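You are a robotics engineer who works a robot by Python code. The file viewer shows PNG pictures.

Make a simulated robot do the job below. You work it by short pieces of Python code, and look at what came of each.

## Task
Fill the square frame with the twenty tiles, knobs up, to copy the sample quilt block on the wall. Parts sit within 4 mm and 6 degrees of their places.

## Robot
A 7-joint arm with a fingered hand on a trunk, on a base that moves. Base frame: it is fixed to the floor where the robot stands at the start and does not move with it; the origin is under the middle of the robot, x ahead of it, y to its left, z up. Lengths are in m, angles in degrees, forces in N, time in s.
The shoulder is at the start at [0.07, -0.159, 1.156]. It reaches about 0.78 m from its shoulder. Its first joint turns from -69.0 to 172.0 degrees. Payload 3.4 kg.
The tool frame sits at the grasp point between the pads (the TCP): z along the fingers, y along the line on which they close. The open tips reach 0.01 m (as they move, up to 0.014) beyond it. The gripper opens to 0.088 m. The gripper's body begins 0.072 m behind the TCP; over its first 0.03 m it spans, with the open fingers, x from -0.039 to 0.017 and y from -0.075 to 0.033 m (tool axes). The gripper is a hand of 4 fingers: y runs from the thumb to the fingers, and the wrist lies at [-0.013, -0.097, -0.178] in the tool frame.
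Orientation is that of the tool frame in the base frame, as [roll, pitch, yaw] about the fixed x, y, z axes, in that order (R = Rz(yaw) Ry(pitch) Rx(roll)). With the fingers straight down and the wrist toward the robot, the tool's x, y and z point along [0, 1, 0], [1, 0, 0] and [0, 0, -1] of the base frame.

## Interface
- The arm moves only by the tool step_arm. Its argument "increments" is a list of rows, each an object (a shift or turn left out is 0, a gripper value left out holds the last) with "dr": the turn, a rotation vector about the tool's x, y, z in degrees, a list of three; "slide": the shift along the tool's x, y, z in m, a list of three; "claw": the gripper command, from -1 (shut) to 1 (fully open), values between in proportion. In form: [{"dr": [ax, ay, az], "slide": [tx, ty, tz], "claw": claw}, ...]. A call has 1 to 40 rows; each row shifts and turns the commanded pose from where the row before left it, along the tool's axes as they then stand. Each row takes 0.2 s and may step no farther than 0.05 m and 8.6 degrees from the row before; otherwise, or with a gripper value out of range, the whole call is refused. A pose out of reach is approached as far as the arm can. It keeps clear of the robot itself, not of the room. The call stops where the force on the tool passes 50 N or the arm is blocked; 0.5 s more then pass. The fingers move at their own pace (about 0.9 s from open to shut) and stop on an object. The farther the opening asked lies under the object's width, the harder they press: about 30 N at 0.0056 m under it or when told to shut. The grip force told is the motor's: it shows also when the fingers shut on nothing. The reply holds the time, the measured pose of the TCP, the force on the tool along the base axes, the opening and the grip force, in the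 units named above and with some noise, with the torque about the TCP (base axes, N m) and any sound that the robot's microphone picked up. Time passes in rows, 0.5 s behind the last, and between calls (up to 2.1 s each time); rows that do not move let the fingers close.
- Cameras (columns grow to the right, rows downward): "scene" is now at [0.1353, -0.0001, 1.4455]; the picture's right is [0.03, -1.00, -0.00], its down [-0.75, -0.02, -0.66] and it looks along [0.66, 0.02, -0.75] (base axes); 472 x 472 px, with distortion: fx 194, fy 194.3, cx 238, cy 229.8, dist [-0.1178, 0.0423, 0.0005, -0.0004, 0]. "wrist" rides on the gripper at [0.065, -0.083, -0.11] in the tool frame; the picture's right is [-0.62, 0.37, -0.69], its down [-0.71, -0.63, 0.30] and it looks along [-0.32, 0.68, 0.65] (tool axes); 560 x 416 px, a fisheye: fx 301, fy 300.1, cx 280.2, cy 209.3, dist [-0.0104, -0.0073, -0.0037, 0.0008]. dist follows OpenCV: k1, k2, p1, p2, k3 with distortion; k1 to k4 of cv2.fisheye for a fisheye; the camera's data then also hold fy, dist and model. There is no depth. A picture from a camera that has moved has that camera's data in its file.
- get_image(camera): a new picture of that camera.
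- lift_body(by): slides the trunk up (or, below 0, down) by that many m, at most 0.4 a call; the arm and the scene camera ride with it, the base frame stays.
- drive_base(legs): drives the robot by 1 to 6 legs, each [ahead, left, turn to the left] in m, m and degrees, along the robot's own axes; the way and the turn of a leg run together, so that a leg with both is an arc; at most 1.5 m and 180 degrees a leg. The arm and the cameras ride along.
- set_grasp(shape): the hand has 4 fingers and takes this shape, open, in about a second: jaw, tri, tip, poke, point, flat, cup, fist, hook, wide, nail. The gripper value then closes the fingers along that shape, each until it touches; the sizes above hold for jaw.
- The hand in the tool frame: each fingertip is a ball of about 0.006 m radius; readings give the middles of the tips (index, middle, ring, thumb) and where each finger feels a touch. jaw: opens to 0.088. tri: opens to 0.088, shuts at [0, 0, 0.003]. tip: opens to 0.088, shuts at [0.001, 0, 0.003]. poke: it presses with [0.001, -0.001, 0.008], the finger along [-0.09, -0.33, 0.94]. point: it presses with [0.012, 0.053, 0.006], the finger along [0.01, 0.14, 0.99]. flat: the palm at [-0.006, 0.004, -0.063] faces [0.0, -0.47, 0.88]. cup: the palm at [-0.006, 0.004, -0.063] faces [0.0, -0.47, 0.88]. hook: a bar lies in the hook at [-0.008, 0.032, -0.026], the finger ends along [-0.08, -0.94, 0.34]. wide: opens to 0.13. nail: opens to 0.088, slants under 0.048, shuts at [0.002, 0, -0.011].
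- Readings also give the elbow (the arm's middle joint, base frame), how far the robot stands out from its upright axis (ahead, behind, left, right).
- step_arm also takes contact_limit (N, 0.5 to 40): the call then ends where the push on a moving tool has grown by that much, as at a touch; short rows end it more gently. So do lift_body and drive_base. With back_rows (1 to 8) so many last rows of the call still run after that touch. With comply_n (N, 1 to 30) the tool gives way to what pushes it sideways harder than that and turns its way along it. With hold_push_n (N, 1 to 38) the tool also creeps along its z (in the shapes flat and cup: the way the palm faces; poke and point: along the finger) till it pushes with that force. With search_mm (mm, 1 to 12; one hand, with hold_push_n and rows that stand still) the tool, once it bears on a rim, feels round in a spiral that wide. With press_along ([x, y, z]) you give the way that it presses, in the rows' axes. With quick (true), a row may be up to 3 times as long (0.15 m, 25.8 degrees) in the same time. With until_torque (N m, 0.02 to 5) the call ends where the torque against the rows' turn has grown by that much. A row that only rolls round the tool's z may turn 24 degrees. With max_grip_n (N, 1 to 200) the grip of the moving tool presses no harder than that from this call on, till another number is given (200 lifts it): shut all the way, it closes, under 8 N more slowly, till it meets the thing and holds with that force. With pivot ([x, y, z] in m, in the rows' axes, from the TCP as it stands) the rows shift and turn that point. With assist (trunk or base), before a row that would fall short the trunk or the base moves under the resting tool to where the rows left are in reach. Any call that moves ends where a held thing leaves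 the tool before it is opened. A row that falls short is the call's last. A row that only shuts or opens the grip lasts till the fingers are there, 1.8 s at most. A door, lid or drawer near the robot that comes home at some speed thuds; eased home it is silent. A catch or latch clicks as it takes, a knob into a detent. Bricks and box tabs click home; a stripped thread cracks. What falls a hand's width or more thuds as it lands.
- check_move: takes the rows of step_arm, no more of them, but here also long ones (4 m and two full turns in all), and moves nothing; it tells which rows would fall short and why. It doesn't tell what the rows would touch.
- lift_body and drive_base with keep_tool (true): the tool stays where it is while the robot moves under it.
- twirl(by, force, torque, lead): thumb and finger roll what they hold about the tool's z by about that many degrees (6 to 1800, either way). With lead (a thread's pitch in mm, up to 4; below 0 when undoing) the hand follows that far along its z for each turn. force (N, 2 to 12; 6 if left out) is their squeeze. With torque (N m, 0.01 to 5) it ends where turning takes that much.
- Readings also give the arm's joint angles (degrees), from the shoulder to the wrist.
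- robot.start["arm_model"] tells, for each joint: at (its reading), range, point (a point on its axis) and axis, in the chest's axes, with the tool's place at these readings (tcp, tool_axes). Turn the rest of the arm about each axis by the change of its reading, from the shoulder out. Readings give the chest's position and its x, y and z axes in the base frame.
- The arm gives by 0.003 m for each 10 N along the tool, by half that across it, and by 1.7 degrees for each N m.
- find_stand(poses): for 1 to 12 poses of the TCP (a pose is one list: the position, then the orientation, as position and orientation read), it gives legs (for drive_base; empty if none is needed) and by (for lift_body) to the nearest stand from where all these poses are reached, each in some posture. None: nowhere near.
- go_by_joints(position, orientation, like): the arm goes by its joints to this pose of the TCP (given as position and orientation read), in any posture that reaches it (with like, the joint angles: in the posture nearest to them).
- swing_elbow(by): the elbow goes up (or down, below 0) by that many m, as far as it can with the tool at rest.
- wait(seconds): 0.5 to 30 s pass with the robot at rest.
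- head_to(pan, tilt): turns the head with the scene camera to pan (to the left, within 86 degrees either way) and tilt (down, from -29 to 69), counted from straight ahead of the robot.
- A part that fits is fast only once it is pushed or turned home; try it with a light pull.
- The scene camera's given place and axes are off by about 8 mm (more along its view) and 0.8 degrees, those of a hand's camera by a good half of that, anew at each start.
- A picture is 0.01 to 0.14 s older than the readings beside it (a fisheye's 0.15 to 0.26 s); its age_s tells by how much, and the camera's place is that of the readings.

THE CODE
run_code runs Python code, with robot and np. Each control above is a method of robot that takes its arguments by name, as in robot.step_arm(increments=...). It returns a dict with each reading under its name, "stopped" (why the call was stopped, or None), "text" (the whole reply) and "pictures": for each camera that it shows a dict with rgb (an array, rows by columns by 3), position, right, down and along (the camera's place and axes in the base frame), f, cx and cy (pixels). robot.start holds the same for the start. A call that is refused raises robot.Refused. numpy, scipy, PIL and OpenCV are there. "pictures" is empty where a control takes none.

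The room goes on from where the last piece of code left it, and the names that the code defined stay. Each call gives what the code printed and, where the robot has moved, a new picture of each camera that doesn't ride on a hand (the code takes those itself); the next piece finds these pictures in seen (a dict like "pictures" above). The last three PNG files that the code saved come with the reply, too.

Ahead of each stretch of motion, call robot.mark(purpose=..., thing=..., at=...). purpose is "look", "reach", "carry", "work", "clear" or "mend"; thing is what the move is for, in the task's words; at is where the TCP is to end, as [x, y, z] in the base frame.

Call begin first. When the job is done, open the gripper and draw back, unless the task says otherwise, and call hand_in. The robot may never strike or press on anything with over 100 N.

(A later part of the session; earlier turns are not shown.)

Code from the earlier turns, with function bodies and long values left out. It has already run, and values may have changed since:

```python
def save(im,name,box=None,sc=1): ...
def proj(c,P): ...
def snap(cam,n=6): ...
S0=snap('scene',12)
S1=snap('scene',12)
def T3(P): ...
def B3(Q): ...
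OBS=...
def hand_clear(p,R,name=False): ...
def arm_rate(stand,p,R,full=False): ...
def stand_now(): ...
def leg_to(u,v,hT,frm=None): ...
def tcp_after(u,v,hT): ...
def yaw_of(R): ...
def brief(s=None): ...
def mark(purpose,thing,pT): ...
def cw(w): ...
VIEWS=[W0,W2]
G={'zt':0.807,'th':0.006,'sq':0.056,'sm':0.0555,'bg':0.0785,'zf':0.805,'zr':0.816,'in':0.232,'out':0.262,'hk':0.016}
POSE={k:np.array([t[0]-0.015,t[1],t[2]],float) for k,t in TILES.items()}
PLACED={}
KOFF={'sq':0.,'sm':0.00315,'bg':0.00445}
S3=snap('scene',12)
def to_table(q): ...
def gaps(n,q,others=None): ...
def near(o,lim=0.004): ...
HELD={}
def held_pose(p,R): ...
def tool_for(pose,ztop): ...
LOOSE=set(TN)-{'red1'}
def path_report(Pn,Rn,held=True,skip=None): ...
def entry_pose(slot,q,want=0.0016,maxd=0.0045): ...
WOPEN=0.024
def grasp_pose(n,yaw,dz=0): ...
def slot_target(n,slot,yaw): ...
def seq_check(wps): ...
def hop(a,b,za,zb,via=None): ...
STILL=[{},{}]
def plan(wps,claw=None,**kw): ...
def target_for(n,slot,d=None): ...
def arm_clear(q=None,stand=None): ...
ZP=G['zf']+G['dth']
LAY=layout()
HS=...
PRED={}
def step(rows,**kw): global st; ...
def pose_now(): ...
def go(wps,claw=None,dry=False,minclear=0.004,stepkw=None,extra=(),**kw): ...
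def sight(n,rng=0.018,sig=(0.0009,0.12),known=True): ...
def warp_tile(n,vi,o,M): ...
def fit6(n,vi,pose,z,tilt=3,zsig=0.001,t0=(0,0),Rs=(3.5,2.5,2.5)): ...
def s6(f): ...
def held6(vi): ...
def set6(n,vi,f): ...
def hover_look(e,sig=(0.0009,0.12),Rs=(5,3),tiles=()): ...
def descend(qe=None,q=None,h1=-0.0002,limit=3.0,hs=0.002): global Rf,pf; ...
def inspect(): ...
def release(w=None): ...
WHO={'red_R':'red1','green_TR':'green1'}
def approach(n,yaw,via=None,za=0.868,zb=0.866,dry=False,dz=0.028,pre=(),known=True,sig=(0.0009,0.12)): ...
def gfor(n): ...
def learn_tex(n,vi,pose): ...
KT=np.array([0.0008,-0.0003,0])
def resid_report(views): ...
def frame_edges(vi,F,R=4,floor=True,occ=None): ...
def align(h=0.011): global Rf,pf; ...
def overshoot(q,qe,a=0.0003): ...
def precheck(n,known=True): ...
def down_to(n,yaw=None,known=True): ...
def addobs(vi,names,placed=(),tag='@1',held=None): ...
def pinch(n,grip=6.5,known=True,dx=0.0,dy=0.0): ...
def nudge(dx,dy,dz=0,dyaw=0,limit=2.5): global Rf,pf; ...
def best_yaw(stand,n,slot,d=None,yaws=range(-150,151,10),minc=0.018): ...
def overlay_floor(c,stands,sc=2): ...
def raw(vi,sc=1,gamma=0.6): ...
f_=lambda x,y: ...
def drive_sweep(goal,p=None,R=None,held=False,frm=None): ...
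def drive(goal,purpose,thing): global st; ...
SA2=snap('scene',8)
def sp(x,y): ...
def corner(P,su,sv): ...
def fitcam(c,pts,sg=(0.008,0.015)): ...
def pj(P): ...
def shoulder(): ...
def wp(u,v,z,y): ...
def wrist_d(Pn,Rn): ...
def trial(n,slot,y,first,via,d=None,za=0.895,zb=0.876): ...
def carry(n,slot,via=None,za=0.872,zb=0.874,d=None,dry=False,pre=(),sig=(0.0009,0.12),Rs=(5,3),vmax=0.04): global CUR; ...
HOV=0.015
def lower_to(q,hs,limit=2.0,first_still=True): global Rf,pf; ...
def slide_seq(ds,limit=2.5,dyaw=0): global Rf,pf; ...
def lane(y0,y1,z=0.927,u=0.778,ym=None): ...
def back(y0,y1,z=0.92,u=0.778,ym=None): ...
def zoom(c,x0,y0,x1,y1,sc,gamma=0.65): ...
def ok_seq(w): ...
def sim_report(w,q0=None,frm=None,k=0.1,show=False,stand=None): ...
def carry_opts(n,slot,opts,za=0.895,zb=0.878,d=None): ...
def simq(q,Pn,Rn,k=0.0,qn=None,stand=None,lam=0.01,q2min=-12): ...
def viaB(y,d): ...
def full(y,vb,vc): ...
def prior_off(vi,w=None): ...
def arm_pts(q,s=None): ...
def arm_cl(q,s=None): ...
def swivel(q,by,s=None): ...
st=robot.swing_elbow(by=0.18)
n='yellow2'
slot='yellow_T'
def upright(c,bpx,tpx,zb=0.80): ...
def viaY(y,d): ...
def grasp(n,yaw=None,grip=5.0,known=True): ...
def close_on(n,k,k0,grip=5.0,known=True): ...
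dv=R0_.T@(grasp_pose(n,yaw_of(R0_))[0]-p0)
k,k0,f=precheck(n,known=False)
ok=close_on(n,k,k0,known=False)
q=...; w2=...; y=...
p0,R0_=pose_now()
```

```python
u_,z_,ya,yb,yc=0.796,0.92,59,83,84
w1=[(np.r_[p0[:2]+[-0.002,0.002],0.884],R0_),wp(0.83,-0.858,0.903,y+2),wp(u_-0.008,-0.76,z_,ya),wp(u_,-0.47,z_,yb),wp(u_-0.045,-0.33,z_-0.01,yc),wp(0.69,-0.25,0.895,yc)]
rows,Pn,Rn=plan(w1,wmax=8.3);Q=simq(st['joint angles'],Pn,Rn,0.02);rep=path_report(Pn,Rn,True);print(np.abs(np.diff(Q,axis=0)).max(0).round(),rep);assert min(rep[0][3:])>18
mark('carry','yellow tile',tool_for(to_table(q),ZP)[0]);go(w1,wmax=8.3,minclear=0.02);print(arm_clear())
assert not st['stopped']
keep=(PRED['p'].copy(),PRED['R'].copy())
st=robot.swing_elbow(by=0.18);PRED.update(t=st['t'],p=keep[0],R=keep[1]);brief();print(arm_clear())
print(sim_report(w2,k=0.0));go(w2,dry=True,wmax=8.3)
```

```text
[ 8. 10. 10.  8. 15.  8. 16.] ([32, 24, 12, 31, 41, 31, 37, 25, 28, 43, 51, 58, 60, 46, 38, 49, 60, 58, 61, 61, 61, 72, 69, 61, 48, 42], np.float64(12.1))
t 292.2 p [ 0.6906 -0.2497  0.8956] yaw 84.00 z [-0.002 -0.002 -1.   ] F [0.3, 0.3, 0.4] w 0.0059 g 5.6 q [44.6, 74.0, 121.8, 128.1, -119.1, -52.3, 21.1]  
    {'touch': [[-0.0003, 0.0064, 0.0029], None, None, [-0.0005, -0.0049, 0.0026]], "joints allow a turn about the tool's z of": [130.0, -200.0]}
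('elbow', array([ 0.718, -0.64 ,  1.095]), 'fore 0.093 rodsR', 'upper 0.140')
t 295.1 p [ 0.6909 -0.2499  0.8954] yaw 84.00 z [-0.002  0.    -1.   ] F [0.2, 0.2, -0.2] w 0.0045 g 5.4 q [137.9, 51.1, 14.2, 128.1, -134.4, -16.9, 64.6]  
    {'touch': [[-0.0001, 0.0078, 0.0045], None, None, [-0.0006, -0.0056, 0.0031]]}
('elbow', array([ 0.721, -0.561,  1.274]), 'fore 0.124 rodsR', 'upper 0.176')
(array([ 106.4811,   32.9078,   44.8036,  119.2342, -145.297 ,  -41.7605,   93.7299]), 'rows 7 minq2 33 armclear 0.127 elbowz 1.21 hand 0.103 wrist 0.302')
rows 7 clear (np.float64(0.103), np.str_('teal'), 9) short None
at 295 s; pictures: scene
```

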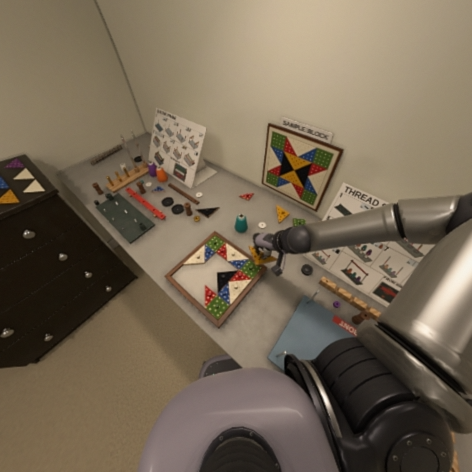

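```python
f=carry('yellow2','yellow_T',pre=[wp(0.648,-0.198,0.885,79)],zb=0.876,sig=((.002,.002,.0015),(.15,.15,.3)),Rs=(7,5,3));print(arm_clear())
```

```text
target [  0.0382  -0.0005 180.    ] {'red_R': 3.04, 'green_TR': 2.36, 'blue_T': 1.64, 'green_TL': 2.8, 'blue_L': 3.13, 'black_R': 1.32, 'cream_T': 1.93, 'red_T': 1.96} entry [0.1 0.3 0. ] {'red_R': 3.34, 'green_TR': 2.66, 'blue_T': 1.59, 'green_TL': 2.5, 'blue_L': 2.82, 'black_R': 1.58, 'cream_T': 1.87, 'red_T': 1.89}
t 297.0 p [ 0.6095 -0.1483  0.8476] yaw 73.90 z [-0.007  0.002 -1.   ] F [0.3, -0.6, -0.8] w 0.0044 g 5.2 q [106.7, 32.9, 45.0, 119.3, -144.5, -41.9, 93.1]  
    {'mean force': [0.09, 0.23, -0.16], 'touch': [[0.0001, 0.0071, 0.0042], None, None, [0.0005, -0.0041, 0.0026]], "joints allow a turn about the tool's z of": [120.0, -160.0]}
view 111 vs prior [-0.3 -0.2  0.6] [-0.08  0.01 -0.06] nF [10, 0, 28] nT 225 mad 0.11
in hand: shift [0.2 0.7 0.5] tilt change [1.4 1.9] dz -1.2 tilt [1.2 2. ] sd [0.3 0.3 0.4] edges 34/34 flowers 2 rms 0.12 height 13.8
refit {'red_R': ([0.0, 0.1, -0.0], 16, 16), 'green_TR': ([0.1, 0.0, 0.1], 10, 10), 'green_BR': ([0.0, -0.0, 0.1], 6, 6), 'cream_R': ([0.1, 0.2, -0.0], 19, 19), 'blue_R': ([-0.1, -0.1, 0.1], 24, 24), 'blue_T': ([-0.8, -0.4, 1.1], 13, 13), 'green_TL': ([0.1, 0.1, 0.0], 6, 6), 'cream_L': ([-0.7, -0.3, 0.1], 36, 36), 'blue_L': ([-0.5, 0.0, 0.1], 18, 18), 'black_R': ([0.3, -0.1, -0.1], 48, 48), 'cream_T': ([-0.3, -1.7, 0.2], 14, 14), 'red_B': ([-0.2, -0.1, 0.1], 18, 18)}
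target [  0.0382  -0.0005 180.    ] {'red_R': 2.96, 'green_TR': 2.35, 'blue_T': 1.18, 'green_TL': 2.91, 'blue_L': 3.17, 'black_R': 1.22, 'cream_T': 1.63, 'red_T': 1.96} entry [-0.4  0.8  0. ] {'red_R': 3.8, 'green_TR': 3.19, 'blue_T': 1.56, 'green_TL': 2.08, 'blue_L': 2.33, 'black_R': 1.55, 'cream_T': 2.0, 'red_T': 2.33}
('elbow', array([ 0.725, -0.434,  1.208]), 'fore 0.165 rodsR', 'upper 0.175')
at 297 s; pictures: scene, a.png
```

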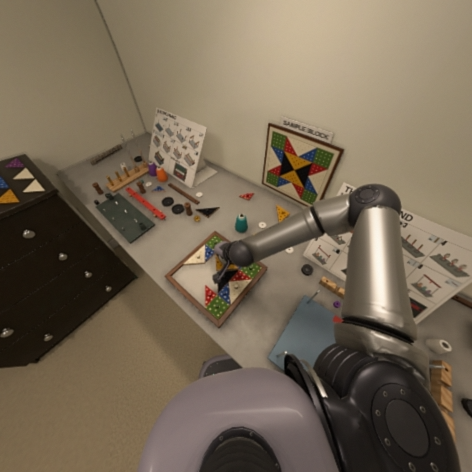

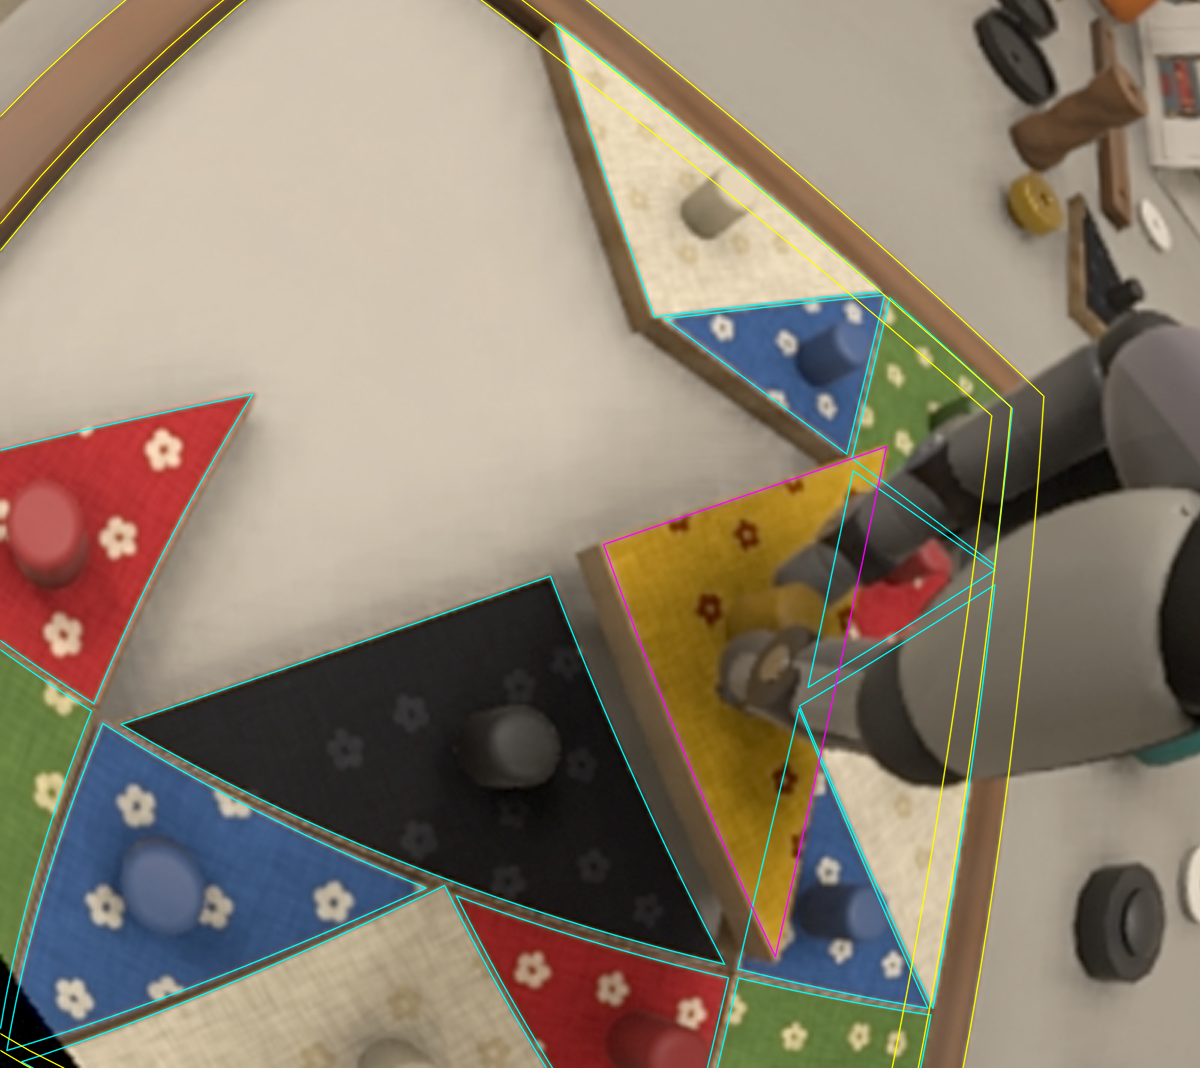

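```python
CUR['q']=np.array([0.0387,-0.0009,180.]);CUR['qe']=entry_pose('yellow_T',CUR['q'],want=0.002);print(near(gaps('yellow_T',CUR['q'])),(CUR['qe']-CUR['q'])*1000,near(gaps('yellow_T',CUR['qe'])))
f=descend()
```

```text
{'red_R': 2.56, 'green_TR': 1.95, 'blue_T': 0.64, 'green_TL': 3.31, 'blue_L': 3.57, 'black_R': 1.31, 'cream_T': 1.1, 'red_T': 1.44} [-1.057   1.5206  0.    ] {'green_TR': 3.47, 'blue_T': 1.71, 'green_TL': 1.8, 'blue_L': 2.06, 'black_R': 1.65, 'cream_T': 2.15, 'red_T': 2.47}
t 299.2 p [ 0.6097 -0.1499  0.8348] yaw 73.39 z [ 0.03  -0.016 -0.999] F [-0.6, 0.5, 1.5] w 0.0043 g 4.9 q [104.6, 30.9, 44.8, 118.2, -146.0, -44.6, 94.1]  
    {'mean force': [-0.7, 0.16, 1.59], 'touch': [[0.0009, 0.0068, 0.0039], None, None, [0.0005, -0.0047, 0.0032]], "joints allow a turn about the tool's z of": [120.0, -160.0]}
view 112 vs prior [-0.1 -0.3 -0.1] [ 0.07 -0.07  0.  ] nF [10, 0, 23] nT 205 mad 0.06
in hand: shift [-0.1 -0.2  0.6] tilt change [-0.3  0.1] dz 1.1 tilt [-0.1  0. ] sd [0.3 0.3 0.5] edges 34/34 flowers 2 rms 0.41 height 0.8
tool err [-0.1 -0.4 -0.1] corner heights [0.8 0.9 0.7] ERR [-0.17 -0.63  0.67] {'red_R': 2.15, 'green_TR': 1.55, 'blue_T': 0.16, 'green_TL': 3.73, 'blue_L': 3.99, 'black_R': 0.91, 'cream_T': 1.25, 'red_T': 2.27}
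at 299 s; pictures: scene, b.png
```

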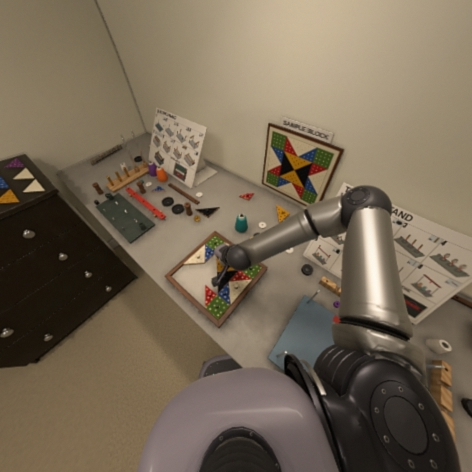

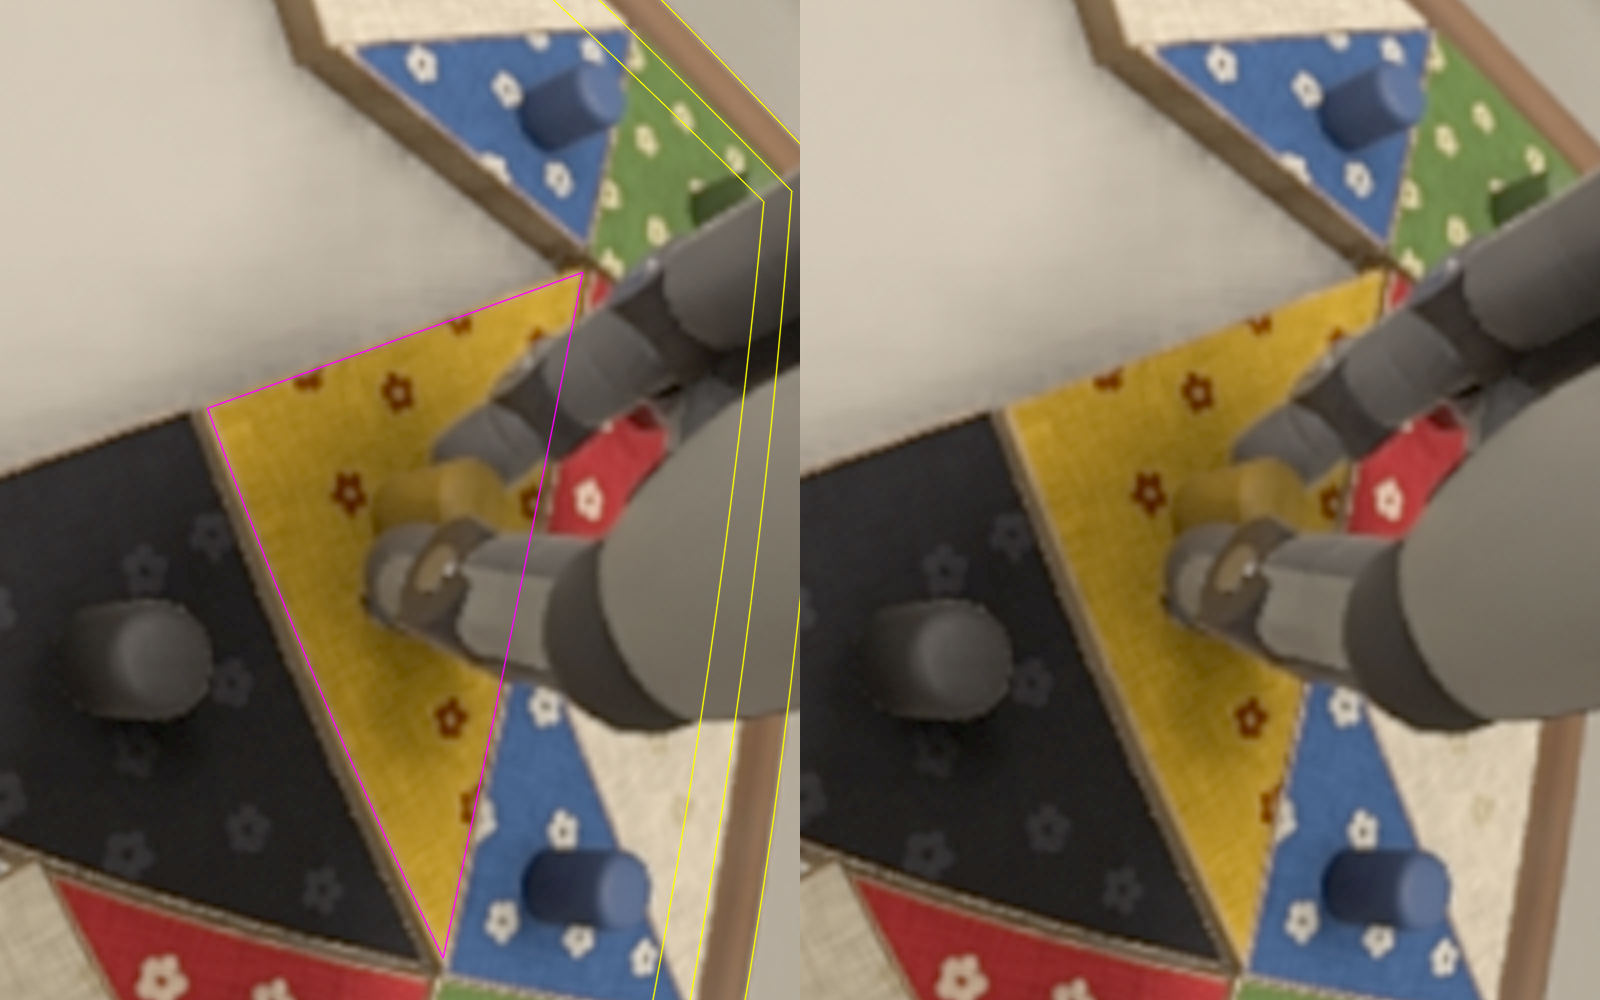

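```python
import inspect as _insp
f=release(w=0.02)
```

```text
t 301.1 p [ 0.6095 -0.1495  0.8338] yaw 73.58 z [ 0.029 -0.018 -0.999] F [0.5, 0.0, -0.3] w 0.0234 g 0.1 q [104.4, 30.9, 44.8, 118.1, -146.2, -44.6, 94.2]  
    {'mean force': [-0.04, -0.07, 0.62], "joints allow a turn about the tool's z of": [120.0, -160.0]}
view 113 vs prior [ 0.3 -0.2 -1.4] [ 0.01 -0.02 -0.07] nF [10, 0, 22] nT 200 mad 0.07
released ERR [ 0.16 -0.66  0.7 ] 28 / 32 flat? dz 1.6 tilt [ 1.3 -1. ] sd [0.4 0.3 0.5] edges 31/31 flowers 1 rms 1.02 {'red_R': 2.24, 'green_TR': 1.53, 'blue_T': -0.2, 'green_TL': 3.74, 'black_R': 1.11, 'cream_T': 0.92, 'red_T': 1.97} refit {'red_R': ([0.1, 0.0, 0.1], 15, 15), 'green_TR': ([-0.1, 0.1, 0.1], 11, 11), 'cream_R': ([0.0, -0.0, 0.0], 17, 17), 'blue_R': ([0.0, 0.0, -0.0], 23, 23), 'blue_T': ([0.1, -0.0, 0.5], 10, 10), 'green_TL': ([0.0, 0.0, -0.0], 7, 7), 'cream_L': ([-0.2, -0.1, -0.2], 38, 38), 'blue_L': ([-0.1, 0.0, 0.1], 20, 20), 'black_R': ([-0.1, -0.1, 0.0], 33, 33), 'cream_T': ([0.2, -0.2, -0.1], 8, 9), 'red_B': ([-0.0, -0.0, 0.1], 18, 18)}
at 301 s; pictures: scene, a.png
```

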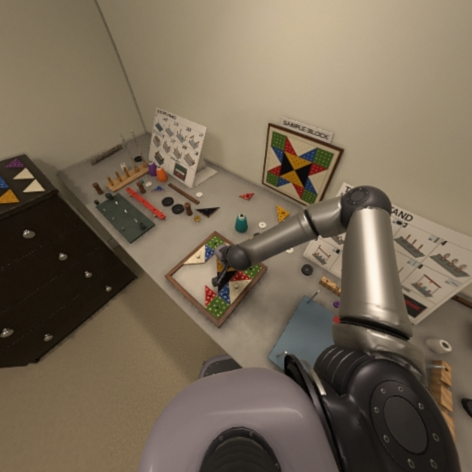

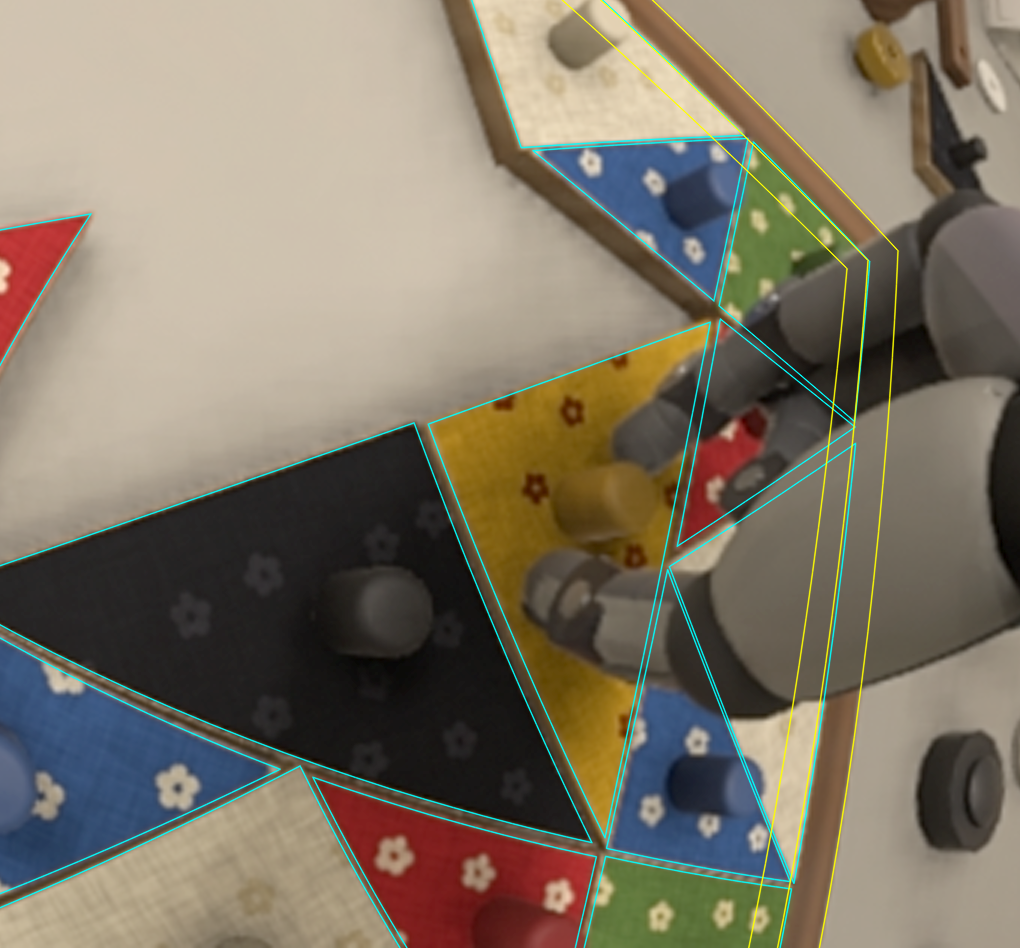

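```python
vi=len(VIEWS)-1
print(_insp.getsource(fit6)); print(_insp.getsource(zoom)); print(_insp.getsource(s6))
for slot in ['yellow_T','black_R','blue_T','blue_L','red_B','cream_L','blue_R','cream_R']:
    n=WHO[slot]
    try:
        f6=fit6(n,vi,to_table(PLACED[slot]),ZP,tilt=2,zsig=0.002);print(slot,n,s6(f6))
    except Exception as e: print(slot,e)
print(type(VIEWS[vi]), VIEWS[vi].keys() if isinstance(VIEWS[vi],dict) else '')
```

```text
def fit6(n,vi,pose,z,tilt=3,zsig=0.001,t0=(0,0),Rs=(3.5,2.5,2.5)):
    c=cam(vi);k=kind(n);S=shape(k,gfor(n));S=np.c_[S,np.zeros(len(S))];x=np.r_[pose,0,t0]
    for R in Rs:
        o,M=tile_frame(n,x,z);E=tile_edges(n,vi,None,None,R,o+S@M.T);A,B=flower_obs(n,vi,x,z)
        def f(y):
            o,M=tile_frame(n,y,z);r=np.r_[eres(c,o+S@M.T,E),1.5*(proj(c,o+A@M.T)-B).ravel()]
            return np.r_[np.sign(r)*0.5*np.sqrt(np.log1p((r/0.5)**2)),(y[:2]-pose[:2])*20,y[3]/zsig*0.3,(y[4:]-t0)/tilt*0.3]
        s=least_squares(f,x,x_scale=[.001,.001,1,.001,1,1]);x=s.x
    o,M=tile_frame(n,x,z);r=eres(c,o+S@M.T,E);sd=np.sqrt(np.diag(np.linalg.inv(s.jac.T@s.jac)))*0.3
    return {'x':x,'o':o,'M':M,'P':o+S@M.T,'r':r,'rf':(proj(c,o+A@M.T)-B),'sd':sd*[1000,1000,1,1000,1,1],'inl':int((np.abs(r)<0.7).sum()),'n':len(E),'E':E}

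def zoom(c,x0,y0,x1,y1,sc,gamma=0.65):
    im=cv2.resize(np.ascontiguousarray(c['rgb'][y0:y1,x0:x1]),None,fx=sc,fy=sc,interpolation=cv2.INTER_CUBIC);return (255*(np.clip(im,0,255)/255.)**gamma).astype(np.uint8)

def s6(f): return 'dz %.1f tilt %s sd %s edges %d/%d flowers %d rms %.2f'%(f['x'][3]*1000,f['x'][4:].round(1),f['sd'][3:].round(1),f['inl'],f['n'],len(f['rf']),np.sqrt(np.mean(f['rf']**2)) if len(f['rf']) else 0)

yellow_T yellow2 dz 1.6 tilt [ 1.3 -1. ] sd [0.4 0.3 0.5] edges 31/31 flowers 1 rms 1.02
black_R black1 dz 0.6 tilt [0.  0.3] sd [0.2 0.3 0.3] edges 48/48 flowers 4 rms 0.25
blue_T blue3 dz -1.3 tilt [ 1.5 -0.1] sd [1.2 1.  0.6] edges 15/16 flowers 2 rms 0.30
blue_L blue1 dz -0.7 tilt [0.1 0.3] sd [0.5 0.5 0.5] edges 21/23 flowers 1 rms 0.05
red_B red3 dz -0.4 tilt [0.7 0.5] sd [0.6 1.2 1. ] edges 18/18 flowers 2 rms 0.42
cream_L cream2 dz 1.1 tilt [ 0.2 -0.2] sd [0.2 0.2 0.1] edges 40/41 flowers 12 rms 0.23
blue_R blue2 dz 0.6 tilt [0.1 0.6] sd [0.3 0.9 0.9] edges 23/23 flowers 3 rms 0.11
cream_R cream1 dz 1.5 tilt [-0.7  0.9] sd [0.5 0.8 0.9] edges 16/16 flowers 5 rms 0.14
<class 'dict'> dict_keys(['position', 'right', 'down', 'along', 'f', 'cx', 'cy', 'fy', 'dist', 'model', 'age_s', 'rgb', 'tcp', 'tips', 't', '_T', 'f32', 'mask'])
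at 301 s; pictures: none, as the robot has not moved
```

```python
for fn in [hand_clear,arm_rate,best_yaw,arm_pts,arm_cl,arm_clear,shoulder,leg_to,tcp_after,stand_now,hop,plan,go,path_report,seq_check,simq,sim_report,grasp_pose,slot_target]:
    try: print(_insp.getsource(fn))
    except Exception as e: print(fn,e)
print({k:(v.min(0).round(3).tolist(),v.max(0).round(3).tolist()) for k,v in OBS.items()})
```

```text
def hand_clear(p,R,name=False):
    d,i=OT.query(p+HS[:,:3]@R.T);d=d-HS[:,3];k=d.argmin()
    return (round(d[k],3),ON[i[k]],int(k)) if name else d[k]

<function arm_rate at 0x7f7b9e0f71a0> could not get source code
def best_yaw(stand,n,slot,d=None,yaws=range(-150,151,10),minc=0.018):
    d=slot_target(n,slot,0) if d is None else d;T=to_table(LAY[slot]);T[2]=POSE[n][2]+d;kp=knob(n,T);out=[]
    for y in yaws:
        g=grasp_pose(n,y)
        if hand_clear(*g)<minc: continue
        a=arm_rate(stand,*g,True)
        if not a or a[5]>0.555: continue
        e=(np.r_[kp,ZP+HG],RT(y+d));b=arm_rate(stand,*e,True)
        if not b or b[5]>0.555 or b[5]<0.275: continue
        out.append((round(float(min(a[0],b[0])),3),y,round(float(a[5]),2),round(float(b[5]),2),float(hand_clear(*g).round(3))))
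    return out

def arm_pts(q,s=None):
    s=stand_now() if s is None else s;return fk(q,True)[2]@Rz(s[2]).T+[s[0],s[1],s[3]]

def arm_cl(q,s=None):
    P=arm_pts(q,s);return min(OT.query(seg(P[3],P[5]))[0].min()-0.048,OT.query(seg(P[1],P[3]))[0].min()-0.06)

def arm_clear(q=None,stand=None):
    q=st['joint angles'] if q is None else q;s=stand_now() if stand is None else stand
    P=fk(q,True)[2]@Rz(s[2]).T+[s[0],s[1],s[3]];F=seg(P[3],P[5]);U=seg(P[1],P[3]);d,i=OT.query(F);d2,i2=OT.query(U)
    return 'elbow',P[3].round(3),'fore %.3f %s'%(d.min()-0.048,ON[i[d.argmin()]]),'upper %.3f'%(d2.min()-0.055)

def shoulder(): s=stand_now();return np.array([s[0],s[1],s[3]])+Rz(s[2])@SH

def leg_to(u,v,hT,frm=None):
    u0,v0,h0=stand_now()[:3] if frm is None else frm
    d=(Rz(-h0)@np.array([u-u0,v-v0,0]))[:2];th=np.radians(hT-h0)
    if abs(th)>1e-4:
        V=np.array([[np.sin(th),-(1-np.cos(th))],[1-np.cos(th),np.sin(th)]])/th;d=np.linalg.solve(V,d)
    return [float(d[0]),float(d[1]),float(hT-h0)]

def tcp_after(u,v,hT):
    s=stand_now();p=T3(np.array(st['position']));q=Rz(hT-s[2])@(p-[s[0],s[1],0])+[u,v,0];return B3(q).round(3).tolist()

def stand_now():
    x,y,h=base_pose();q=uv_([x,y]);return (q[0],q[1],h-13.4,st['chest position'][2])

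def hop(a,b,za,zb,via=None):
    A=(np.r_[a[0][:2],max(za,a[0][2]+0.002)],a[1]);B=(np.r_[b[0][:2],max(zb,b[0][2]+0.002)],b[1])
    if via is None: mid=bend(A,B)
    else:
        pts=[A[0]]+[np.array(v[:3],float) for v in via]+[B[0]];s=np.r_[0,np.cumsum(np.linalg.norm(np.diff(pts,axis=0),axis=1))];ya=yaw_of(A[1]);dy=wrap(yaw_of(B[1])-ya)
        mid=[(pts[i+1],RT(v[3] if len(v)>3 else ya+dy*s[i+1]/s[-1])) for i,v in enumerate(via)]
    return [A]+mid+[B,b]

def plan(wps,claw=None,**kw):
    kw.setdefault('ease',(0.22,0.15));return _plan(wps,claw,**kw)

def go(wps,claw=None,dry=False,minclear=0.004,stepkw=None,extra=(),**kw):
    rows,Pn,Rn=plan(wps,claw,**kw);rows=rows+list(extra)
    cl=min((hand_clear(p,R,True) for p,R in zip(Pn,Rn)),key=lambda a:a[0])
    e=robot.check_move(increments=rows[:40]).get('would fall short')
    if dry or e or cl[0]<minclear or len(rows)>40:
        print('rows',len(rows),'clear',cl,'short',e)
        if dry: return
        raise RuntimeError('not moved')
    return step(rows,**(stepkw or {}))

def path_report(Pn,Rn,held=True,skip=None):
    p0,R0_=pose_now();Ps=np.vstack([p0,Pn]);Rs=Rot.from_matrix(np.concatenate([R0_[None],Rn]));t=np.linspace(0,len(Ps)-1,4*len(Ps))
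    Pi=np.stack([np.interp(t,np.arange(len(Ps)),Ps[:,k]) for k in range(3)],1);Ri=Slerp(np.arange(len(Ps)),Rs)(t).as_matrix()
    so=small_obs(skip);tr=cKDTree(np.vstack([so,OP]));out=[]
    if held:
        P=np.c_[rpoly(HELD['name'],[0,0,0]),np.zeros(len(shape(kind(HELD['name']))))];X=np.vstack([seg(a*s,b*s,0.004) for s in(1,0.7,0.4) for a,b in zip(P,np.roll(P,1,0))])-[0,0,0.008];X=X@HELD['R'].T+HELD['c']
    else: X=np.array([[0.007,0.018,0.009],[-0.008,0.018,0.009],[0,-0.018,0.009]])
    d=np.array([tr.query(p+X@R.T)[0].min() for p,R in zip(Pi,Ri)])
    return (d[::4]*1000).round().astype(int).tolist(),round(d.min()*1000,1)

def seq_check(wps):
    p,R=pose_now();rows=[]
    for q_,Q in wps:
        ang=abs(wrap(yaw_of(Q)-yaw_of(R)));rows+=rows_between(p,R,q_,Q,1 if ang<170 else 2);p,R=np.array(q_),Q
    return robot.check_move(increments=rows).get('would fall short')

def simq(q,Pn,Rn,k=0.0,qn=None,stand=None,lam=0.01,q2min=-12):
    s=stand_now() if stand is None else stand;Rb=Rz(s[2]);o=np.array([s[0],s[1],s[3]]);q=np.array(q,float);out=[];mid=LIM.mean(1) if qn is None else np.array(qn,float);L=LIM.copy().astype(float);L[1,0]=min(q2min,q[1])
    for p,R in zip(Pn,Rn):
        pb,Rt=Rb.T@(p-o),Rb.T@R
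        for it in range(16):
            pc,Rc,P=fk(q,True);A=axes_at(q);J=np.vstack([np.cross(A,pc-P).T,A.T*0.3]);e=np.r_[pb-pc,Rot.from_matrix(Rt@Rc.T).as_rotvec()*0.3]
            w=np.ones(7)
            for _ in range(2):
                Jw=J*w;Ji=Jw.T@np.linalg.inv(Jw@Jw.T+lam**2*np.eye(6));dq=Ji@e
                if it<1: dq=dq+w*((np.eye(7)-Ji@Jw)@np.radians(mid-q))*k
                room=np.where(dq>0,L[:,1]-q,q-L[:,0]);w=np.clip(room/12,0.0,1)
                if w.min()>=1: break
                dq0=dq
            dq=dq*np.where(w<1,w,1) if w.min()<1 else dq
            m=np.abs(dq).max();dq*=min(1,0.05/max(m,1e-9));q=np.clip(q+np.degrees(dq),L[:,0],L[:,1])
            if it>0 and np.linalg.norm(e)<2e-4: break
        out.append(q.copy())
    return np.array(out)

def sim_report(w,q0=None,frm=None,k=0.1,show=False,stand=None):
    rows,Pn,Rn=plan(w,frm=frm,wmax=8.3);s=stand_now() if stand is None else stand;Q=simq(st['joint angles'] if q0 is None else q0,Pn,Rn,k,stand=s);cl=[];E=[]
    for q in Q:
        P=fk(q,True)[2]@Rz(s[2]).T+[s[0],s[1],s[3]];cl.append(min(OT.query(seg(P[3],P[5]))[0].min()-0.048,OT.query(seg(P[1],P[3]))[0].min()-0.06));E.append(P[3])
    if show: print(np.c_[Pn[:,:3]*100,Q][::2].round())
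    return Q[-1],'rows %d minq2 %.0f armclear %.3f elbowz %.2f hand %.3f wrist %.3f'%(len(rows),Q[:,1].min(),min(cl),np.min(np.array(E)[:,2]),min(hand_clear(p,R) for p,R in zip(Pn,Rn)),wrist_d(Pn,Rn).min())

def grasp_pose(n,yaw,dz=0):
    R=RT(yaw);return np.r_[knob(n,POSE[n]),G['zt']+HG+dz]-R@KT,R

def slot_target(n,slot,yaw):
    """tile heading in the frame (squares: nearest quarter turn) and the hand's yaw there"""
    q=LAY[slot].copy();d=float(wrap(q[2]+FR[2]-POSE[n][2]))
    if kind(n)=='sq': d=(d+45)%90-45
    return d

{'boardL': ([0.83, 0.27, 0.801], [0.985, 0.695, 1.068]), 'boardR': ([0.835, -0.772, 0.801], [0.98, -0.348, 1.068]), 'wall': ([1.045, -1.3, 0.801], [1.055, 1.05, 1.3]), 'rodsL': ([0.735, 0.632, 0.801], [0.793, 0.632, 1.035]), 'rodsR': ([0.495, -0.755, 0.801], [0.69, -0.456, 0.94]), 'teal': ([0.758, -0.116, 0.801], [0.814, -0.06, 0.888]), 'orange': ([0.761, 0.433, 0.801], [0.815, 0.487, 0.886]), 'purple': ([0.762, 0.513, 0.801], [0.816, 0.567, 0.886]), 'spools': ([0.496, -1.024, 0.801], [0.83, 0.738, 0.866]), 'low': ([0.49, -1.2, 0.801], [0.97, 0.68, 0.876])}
at 301 s; pictures: none, as the robot has not moved
```

```python
names=[k for k in globals() if not k.startswith('_')]
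SB=snap('scene',10)
for nm in ['S0','S1','S2','S3','SA','SA1','SA2','SA3','SB']:
    c=globals().get(nm)
    if isinstance(c,dict) and 'rgb' in c:
        print(nm,T3(np.array(c['position'])).round(3),T3(np.array(c['along'])).round(2),proj(c,B3(np.array([0.958,0.775,0.808]))[None]).round(1))
save(zoom(SB,60,100,240,240,6,0.75),'a.png')
```

```text
S0 [ 0.132 -0.031  1.445] [ 0.64 -0.13 -0.75] [[ 48.  217.2]]
S1 [0.109 0.055 1.456] [ 0.49  0.56 -0.67] [[262.7 190.4]]
S2 [0.38  0.128 1.441] [ 0.59 -0.16 -0.79] [[ 50.4 250.3]]
S3 [0.381 0.129 1.441] [ 0.59 -0.16 -0.79] [[ 50.5 250.3]]
SA1 [ 0.401 -0.396  1.441] [ 0.51  0.35 -0.79] [[136.5 153. ]]
SA2 [ 0.402 -0.49   1.441] [ 0.51 -0.35 -0.79] [[-10922.4   5139.5]]
SA3 [ 0.397 -0.39   1.44 ] [ 0.48  0.39 -0.79] [[155.1 148.1]]
SB [ 0.398 -0.39   1.441] [ 0.48  0.39 -0.79] [[155.1 148.2]]
at 301 s; pictures: a.png
```

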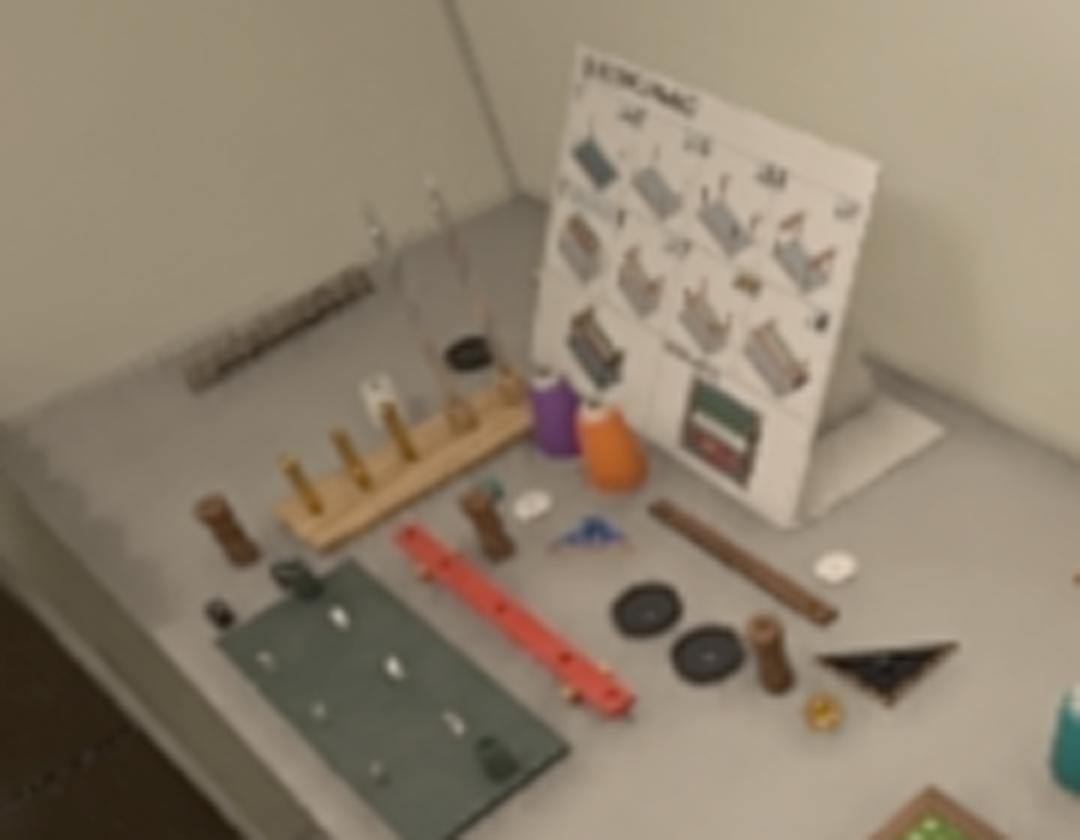

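```python
save(zoom(S1,190,110,350,270,6,0.75),'a.png')
save(zoom(S3,0,170,160,340,6,0.75),'b.png')
save(zoom(S1,0,0,472,472,2,0.75),'c.png')
```

```text
at 301 s; pictures: a.png, b.png, c.png
```

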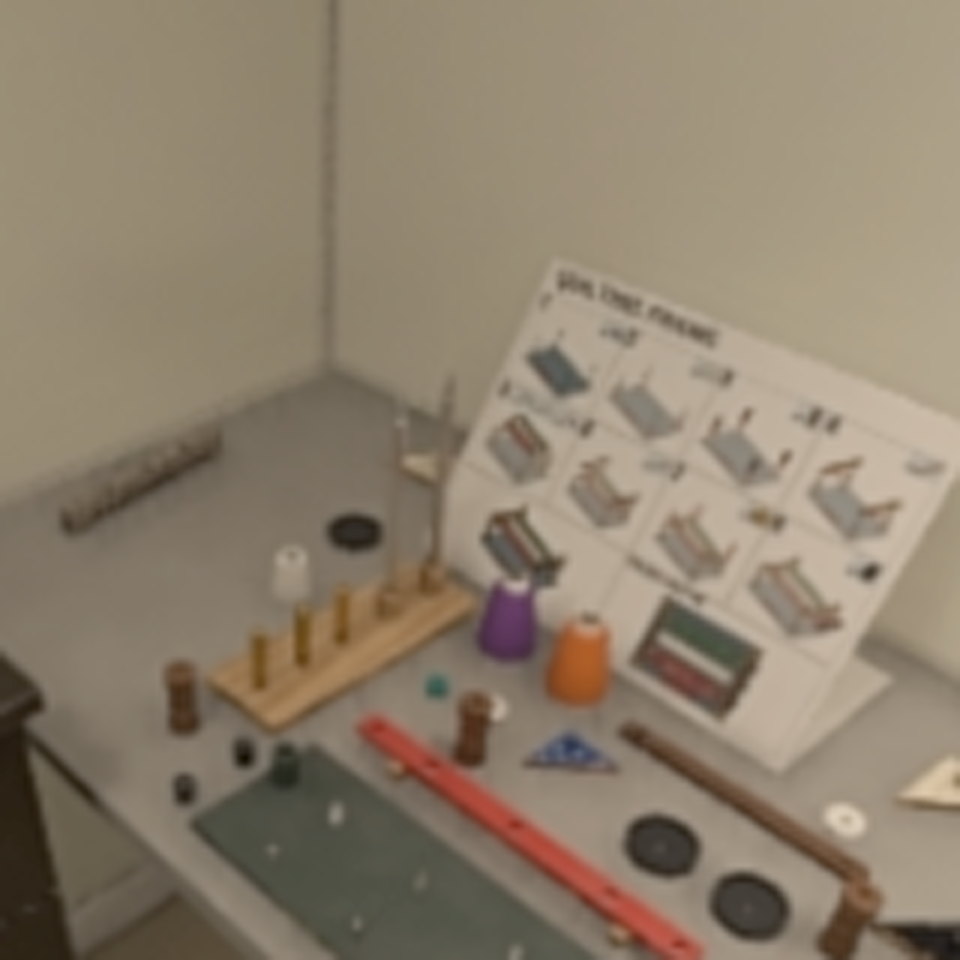

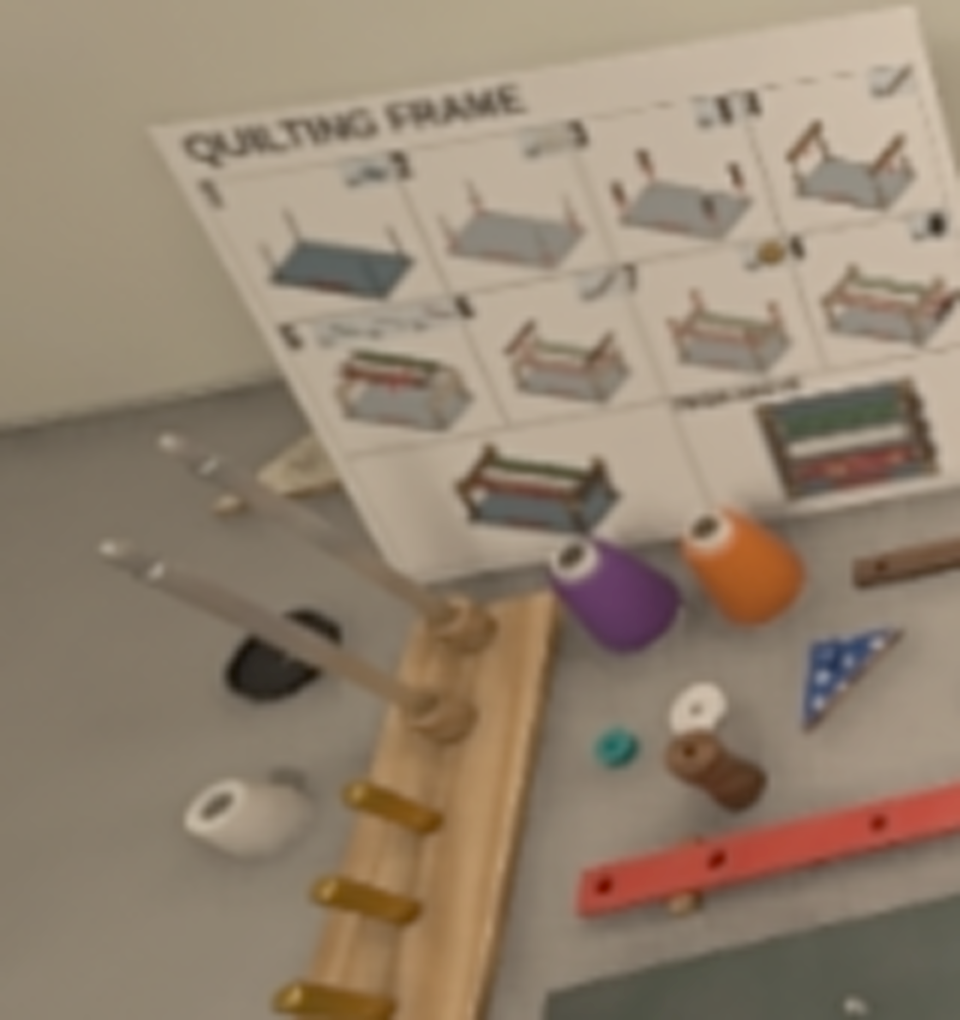

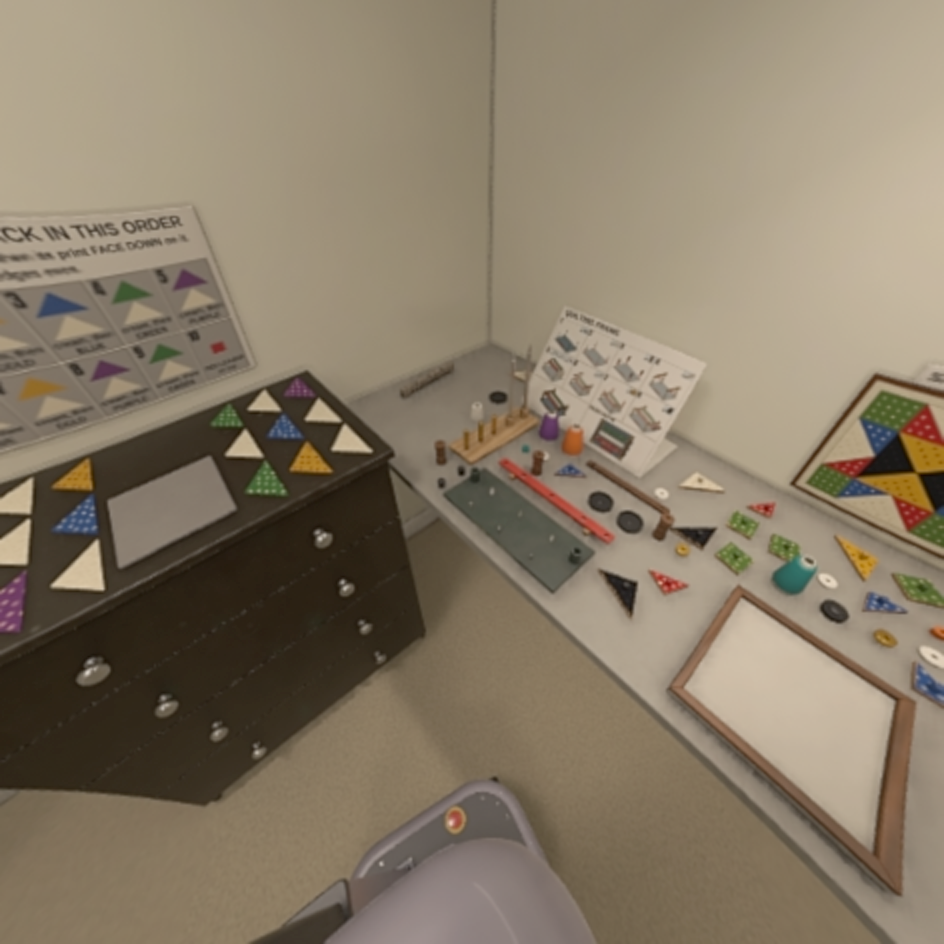

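```python
print(robot.start.get('stands out'))
print(HS.round(3))
print({k:np.round(v,4) for k,v in LAY.items() if k not in PLACED}); print(G,KOFF)
save(np.hstack([zoom(S0,0,0,472,472,1.5,0.7),zoom(SA2,0,0,472,472,1.5,0.7)]),'a.png')
save(zoom(S1,0,200,340,472,3,0.5),'b.png')
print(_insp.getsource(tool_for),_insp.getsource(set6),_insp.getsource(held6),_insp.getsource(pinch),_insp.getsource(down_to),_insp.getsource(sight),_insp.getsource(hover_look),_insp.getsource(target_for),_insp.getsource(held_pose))
```

```text
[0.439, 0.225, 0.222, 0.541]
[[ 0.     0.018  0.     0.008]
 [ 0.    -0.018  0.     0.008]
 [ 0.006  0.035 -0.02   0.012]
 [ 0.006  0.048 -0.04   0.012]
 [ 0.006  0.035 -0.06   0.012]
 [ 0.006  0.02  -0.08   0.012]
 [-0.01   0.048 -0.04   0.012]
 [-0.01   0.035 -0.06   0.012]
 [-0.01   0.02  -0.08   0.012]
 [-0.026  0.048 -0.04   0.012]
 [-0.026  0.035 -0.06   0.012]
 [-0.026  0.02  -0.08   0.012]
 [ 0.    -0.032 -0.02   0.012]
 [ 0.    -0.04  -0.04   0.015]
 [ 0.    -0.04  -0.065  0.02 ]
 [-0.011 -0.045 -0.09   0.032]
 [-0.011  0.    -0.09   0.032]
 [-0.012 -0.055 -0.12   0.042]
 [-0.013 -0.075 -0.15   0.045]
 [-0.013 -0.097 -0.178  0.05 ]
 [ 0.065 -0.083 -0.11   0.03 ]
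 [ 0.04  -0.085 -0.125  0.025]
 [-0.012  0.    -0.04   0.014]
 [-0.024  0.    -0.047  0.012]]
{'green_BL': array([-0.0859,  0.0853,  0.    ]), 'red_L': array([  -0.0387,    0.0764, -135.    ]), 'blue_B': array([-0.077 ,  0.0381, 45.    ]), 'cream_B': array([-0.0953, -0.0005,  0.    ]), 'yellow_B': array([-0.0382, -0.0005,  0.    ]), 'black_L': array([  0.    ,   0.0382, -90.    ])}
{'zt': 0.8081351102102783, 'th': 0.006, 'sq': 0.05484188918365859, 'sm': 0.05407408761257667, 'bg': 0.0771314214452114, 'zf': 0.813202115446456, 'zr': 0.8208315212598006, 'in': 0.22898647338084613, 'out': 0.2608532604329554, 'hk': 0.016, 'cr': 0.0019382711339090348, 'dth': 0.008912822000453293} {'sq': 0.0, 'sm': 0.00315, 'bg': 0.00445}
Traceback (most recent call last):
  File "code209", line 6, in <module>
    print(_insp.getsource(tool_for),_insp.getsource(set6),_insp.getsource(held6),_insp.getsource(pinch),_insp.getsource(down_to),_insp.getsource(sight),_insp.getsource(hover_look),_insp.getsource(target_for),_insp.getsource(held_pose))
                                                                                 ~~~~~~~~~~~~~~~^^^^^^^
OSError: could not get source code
at 301 s; pictures: a.png, b.png
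```

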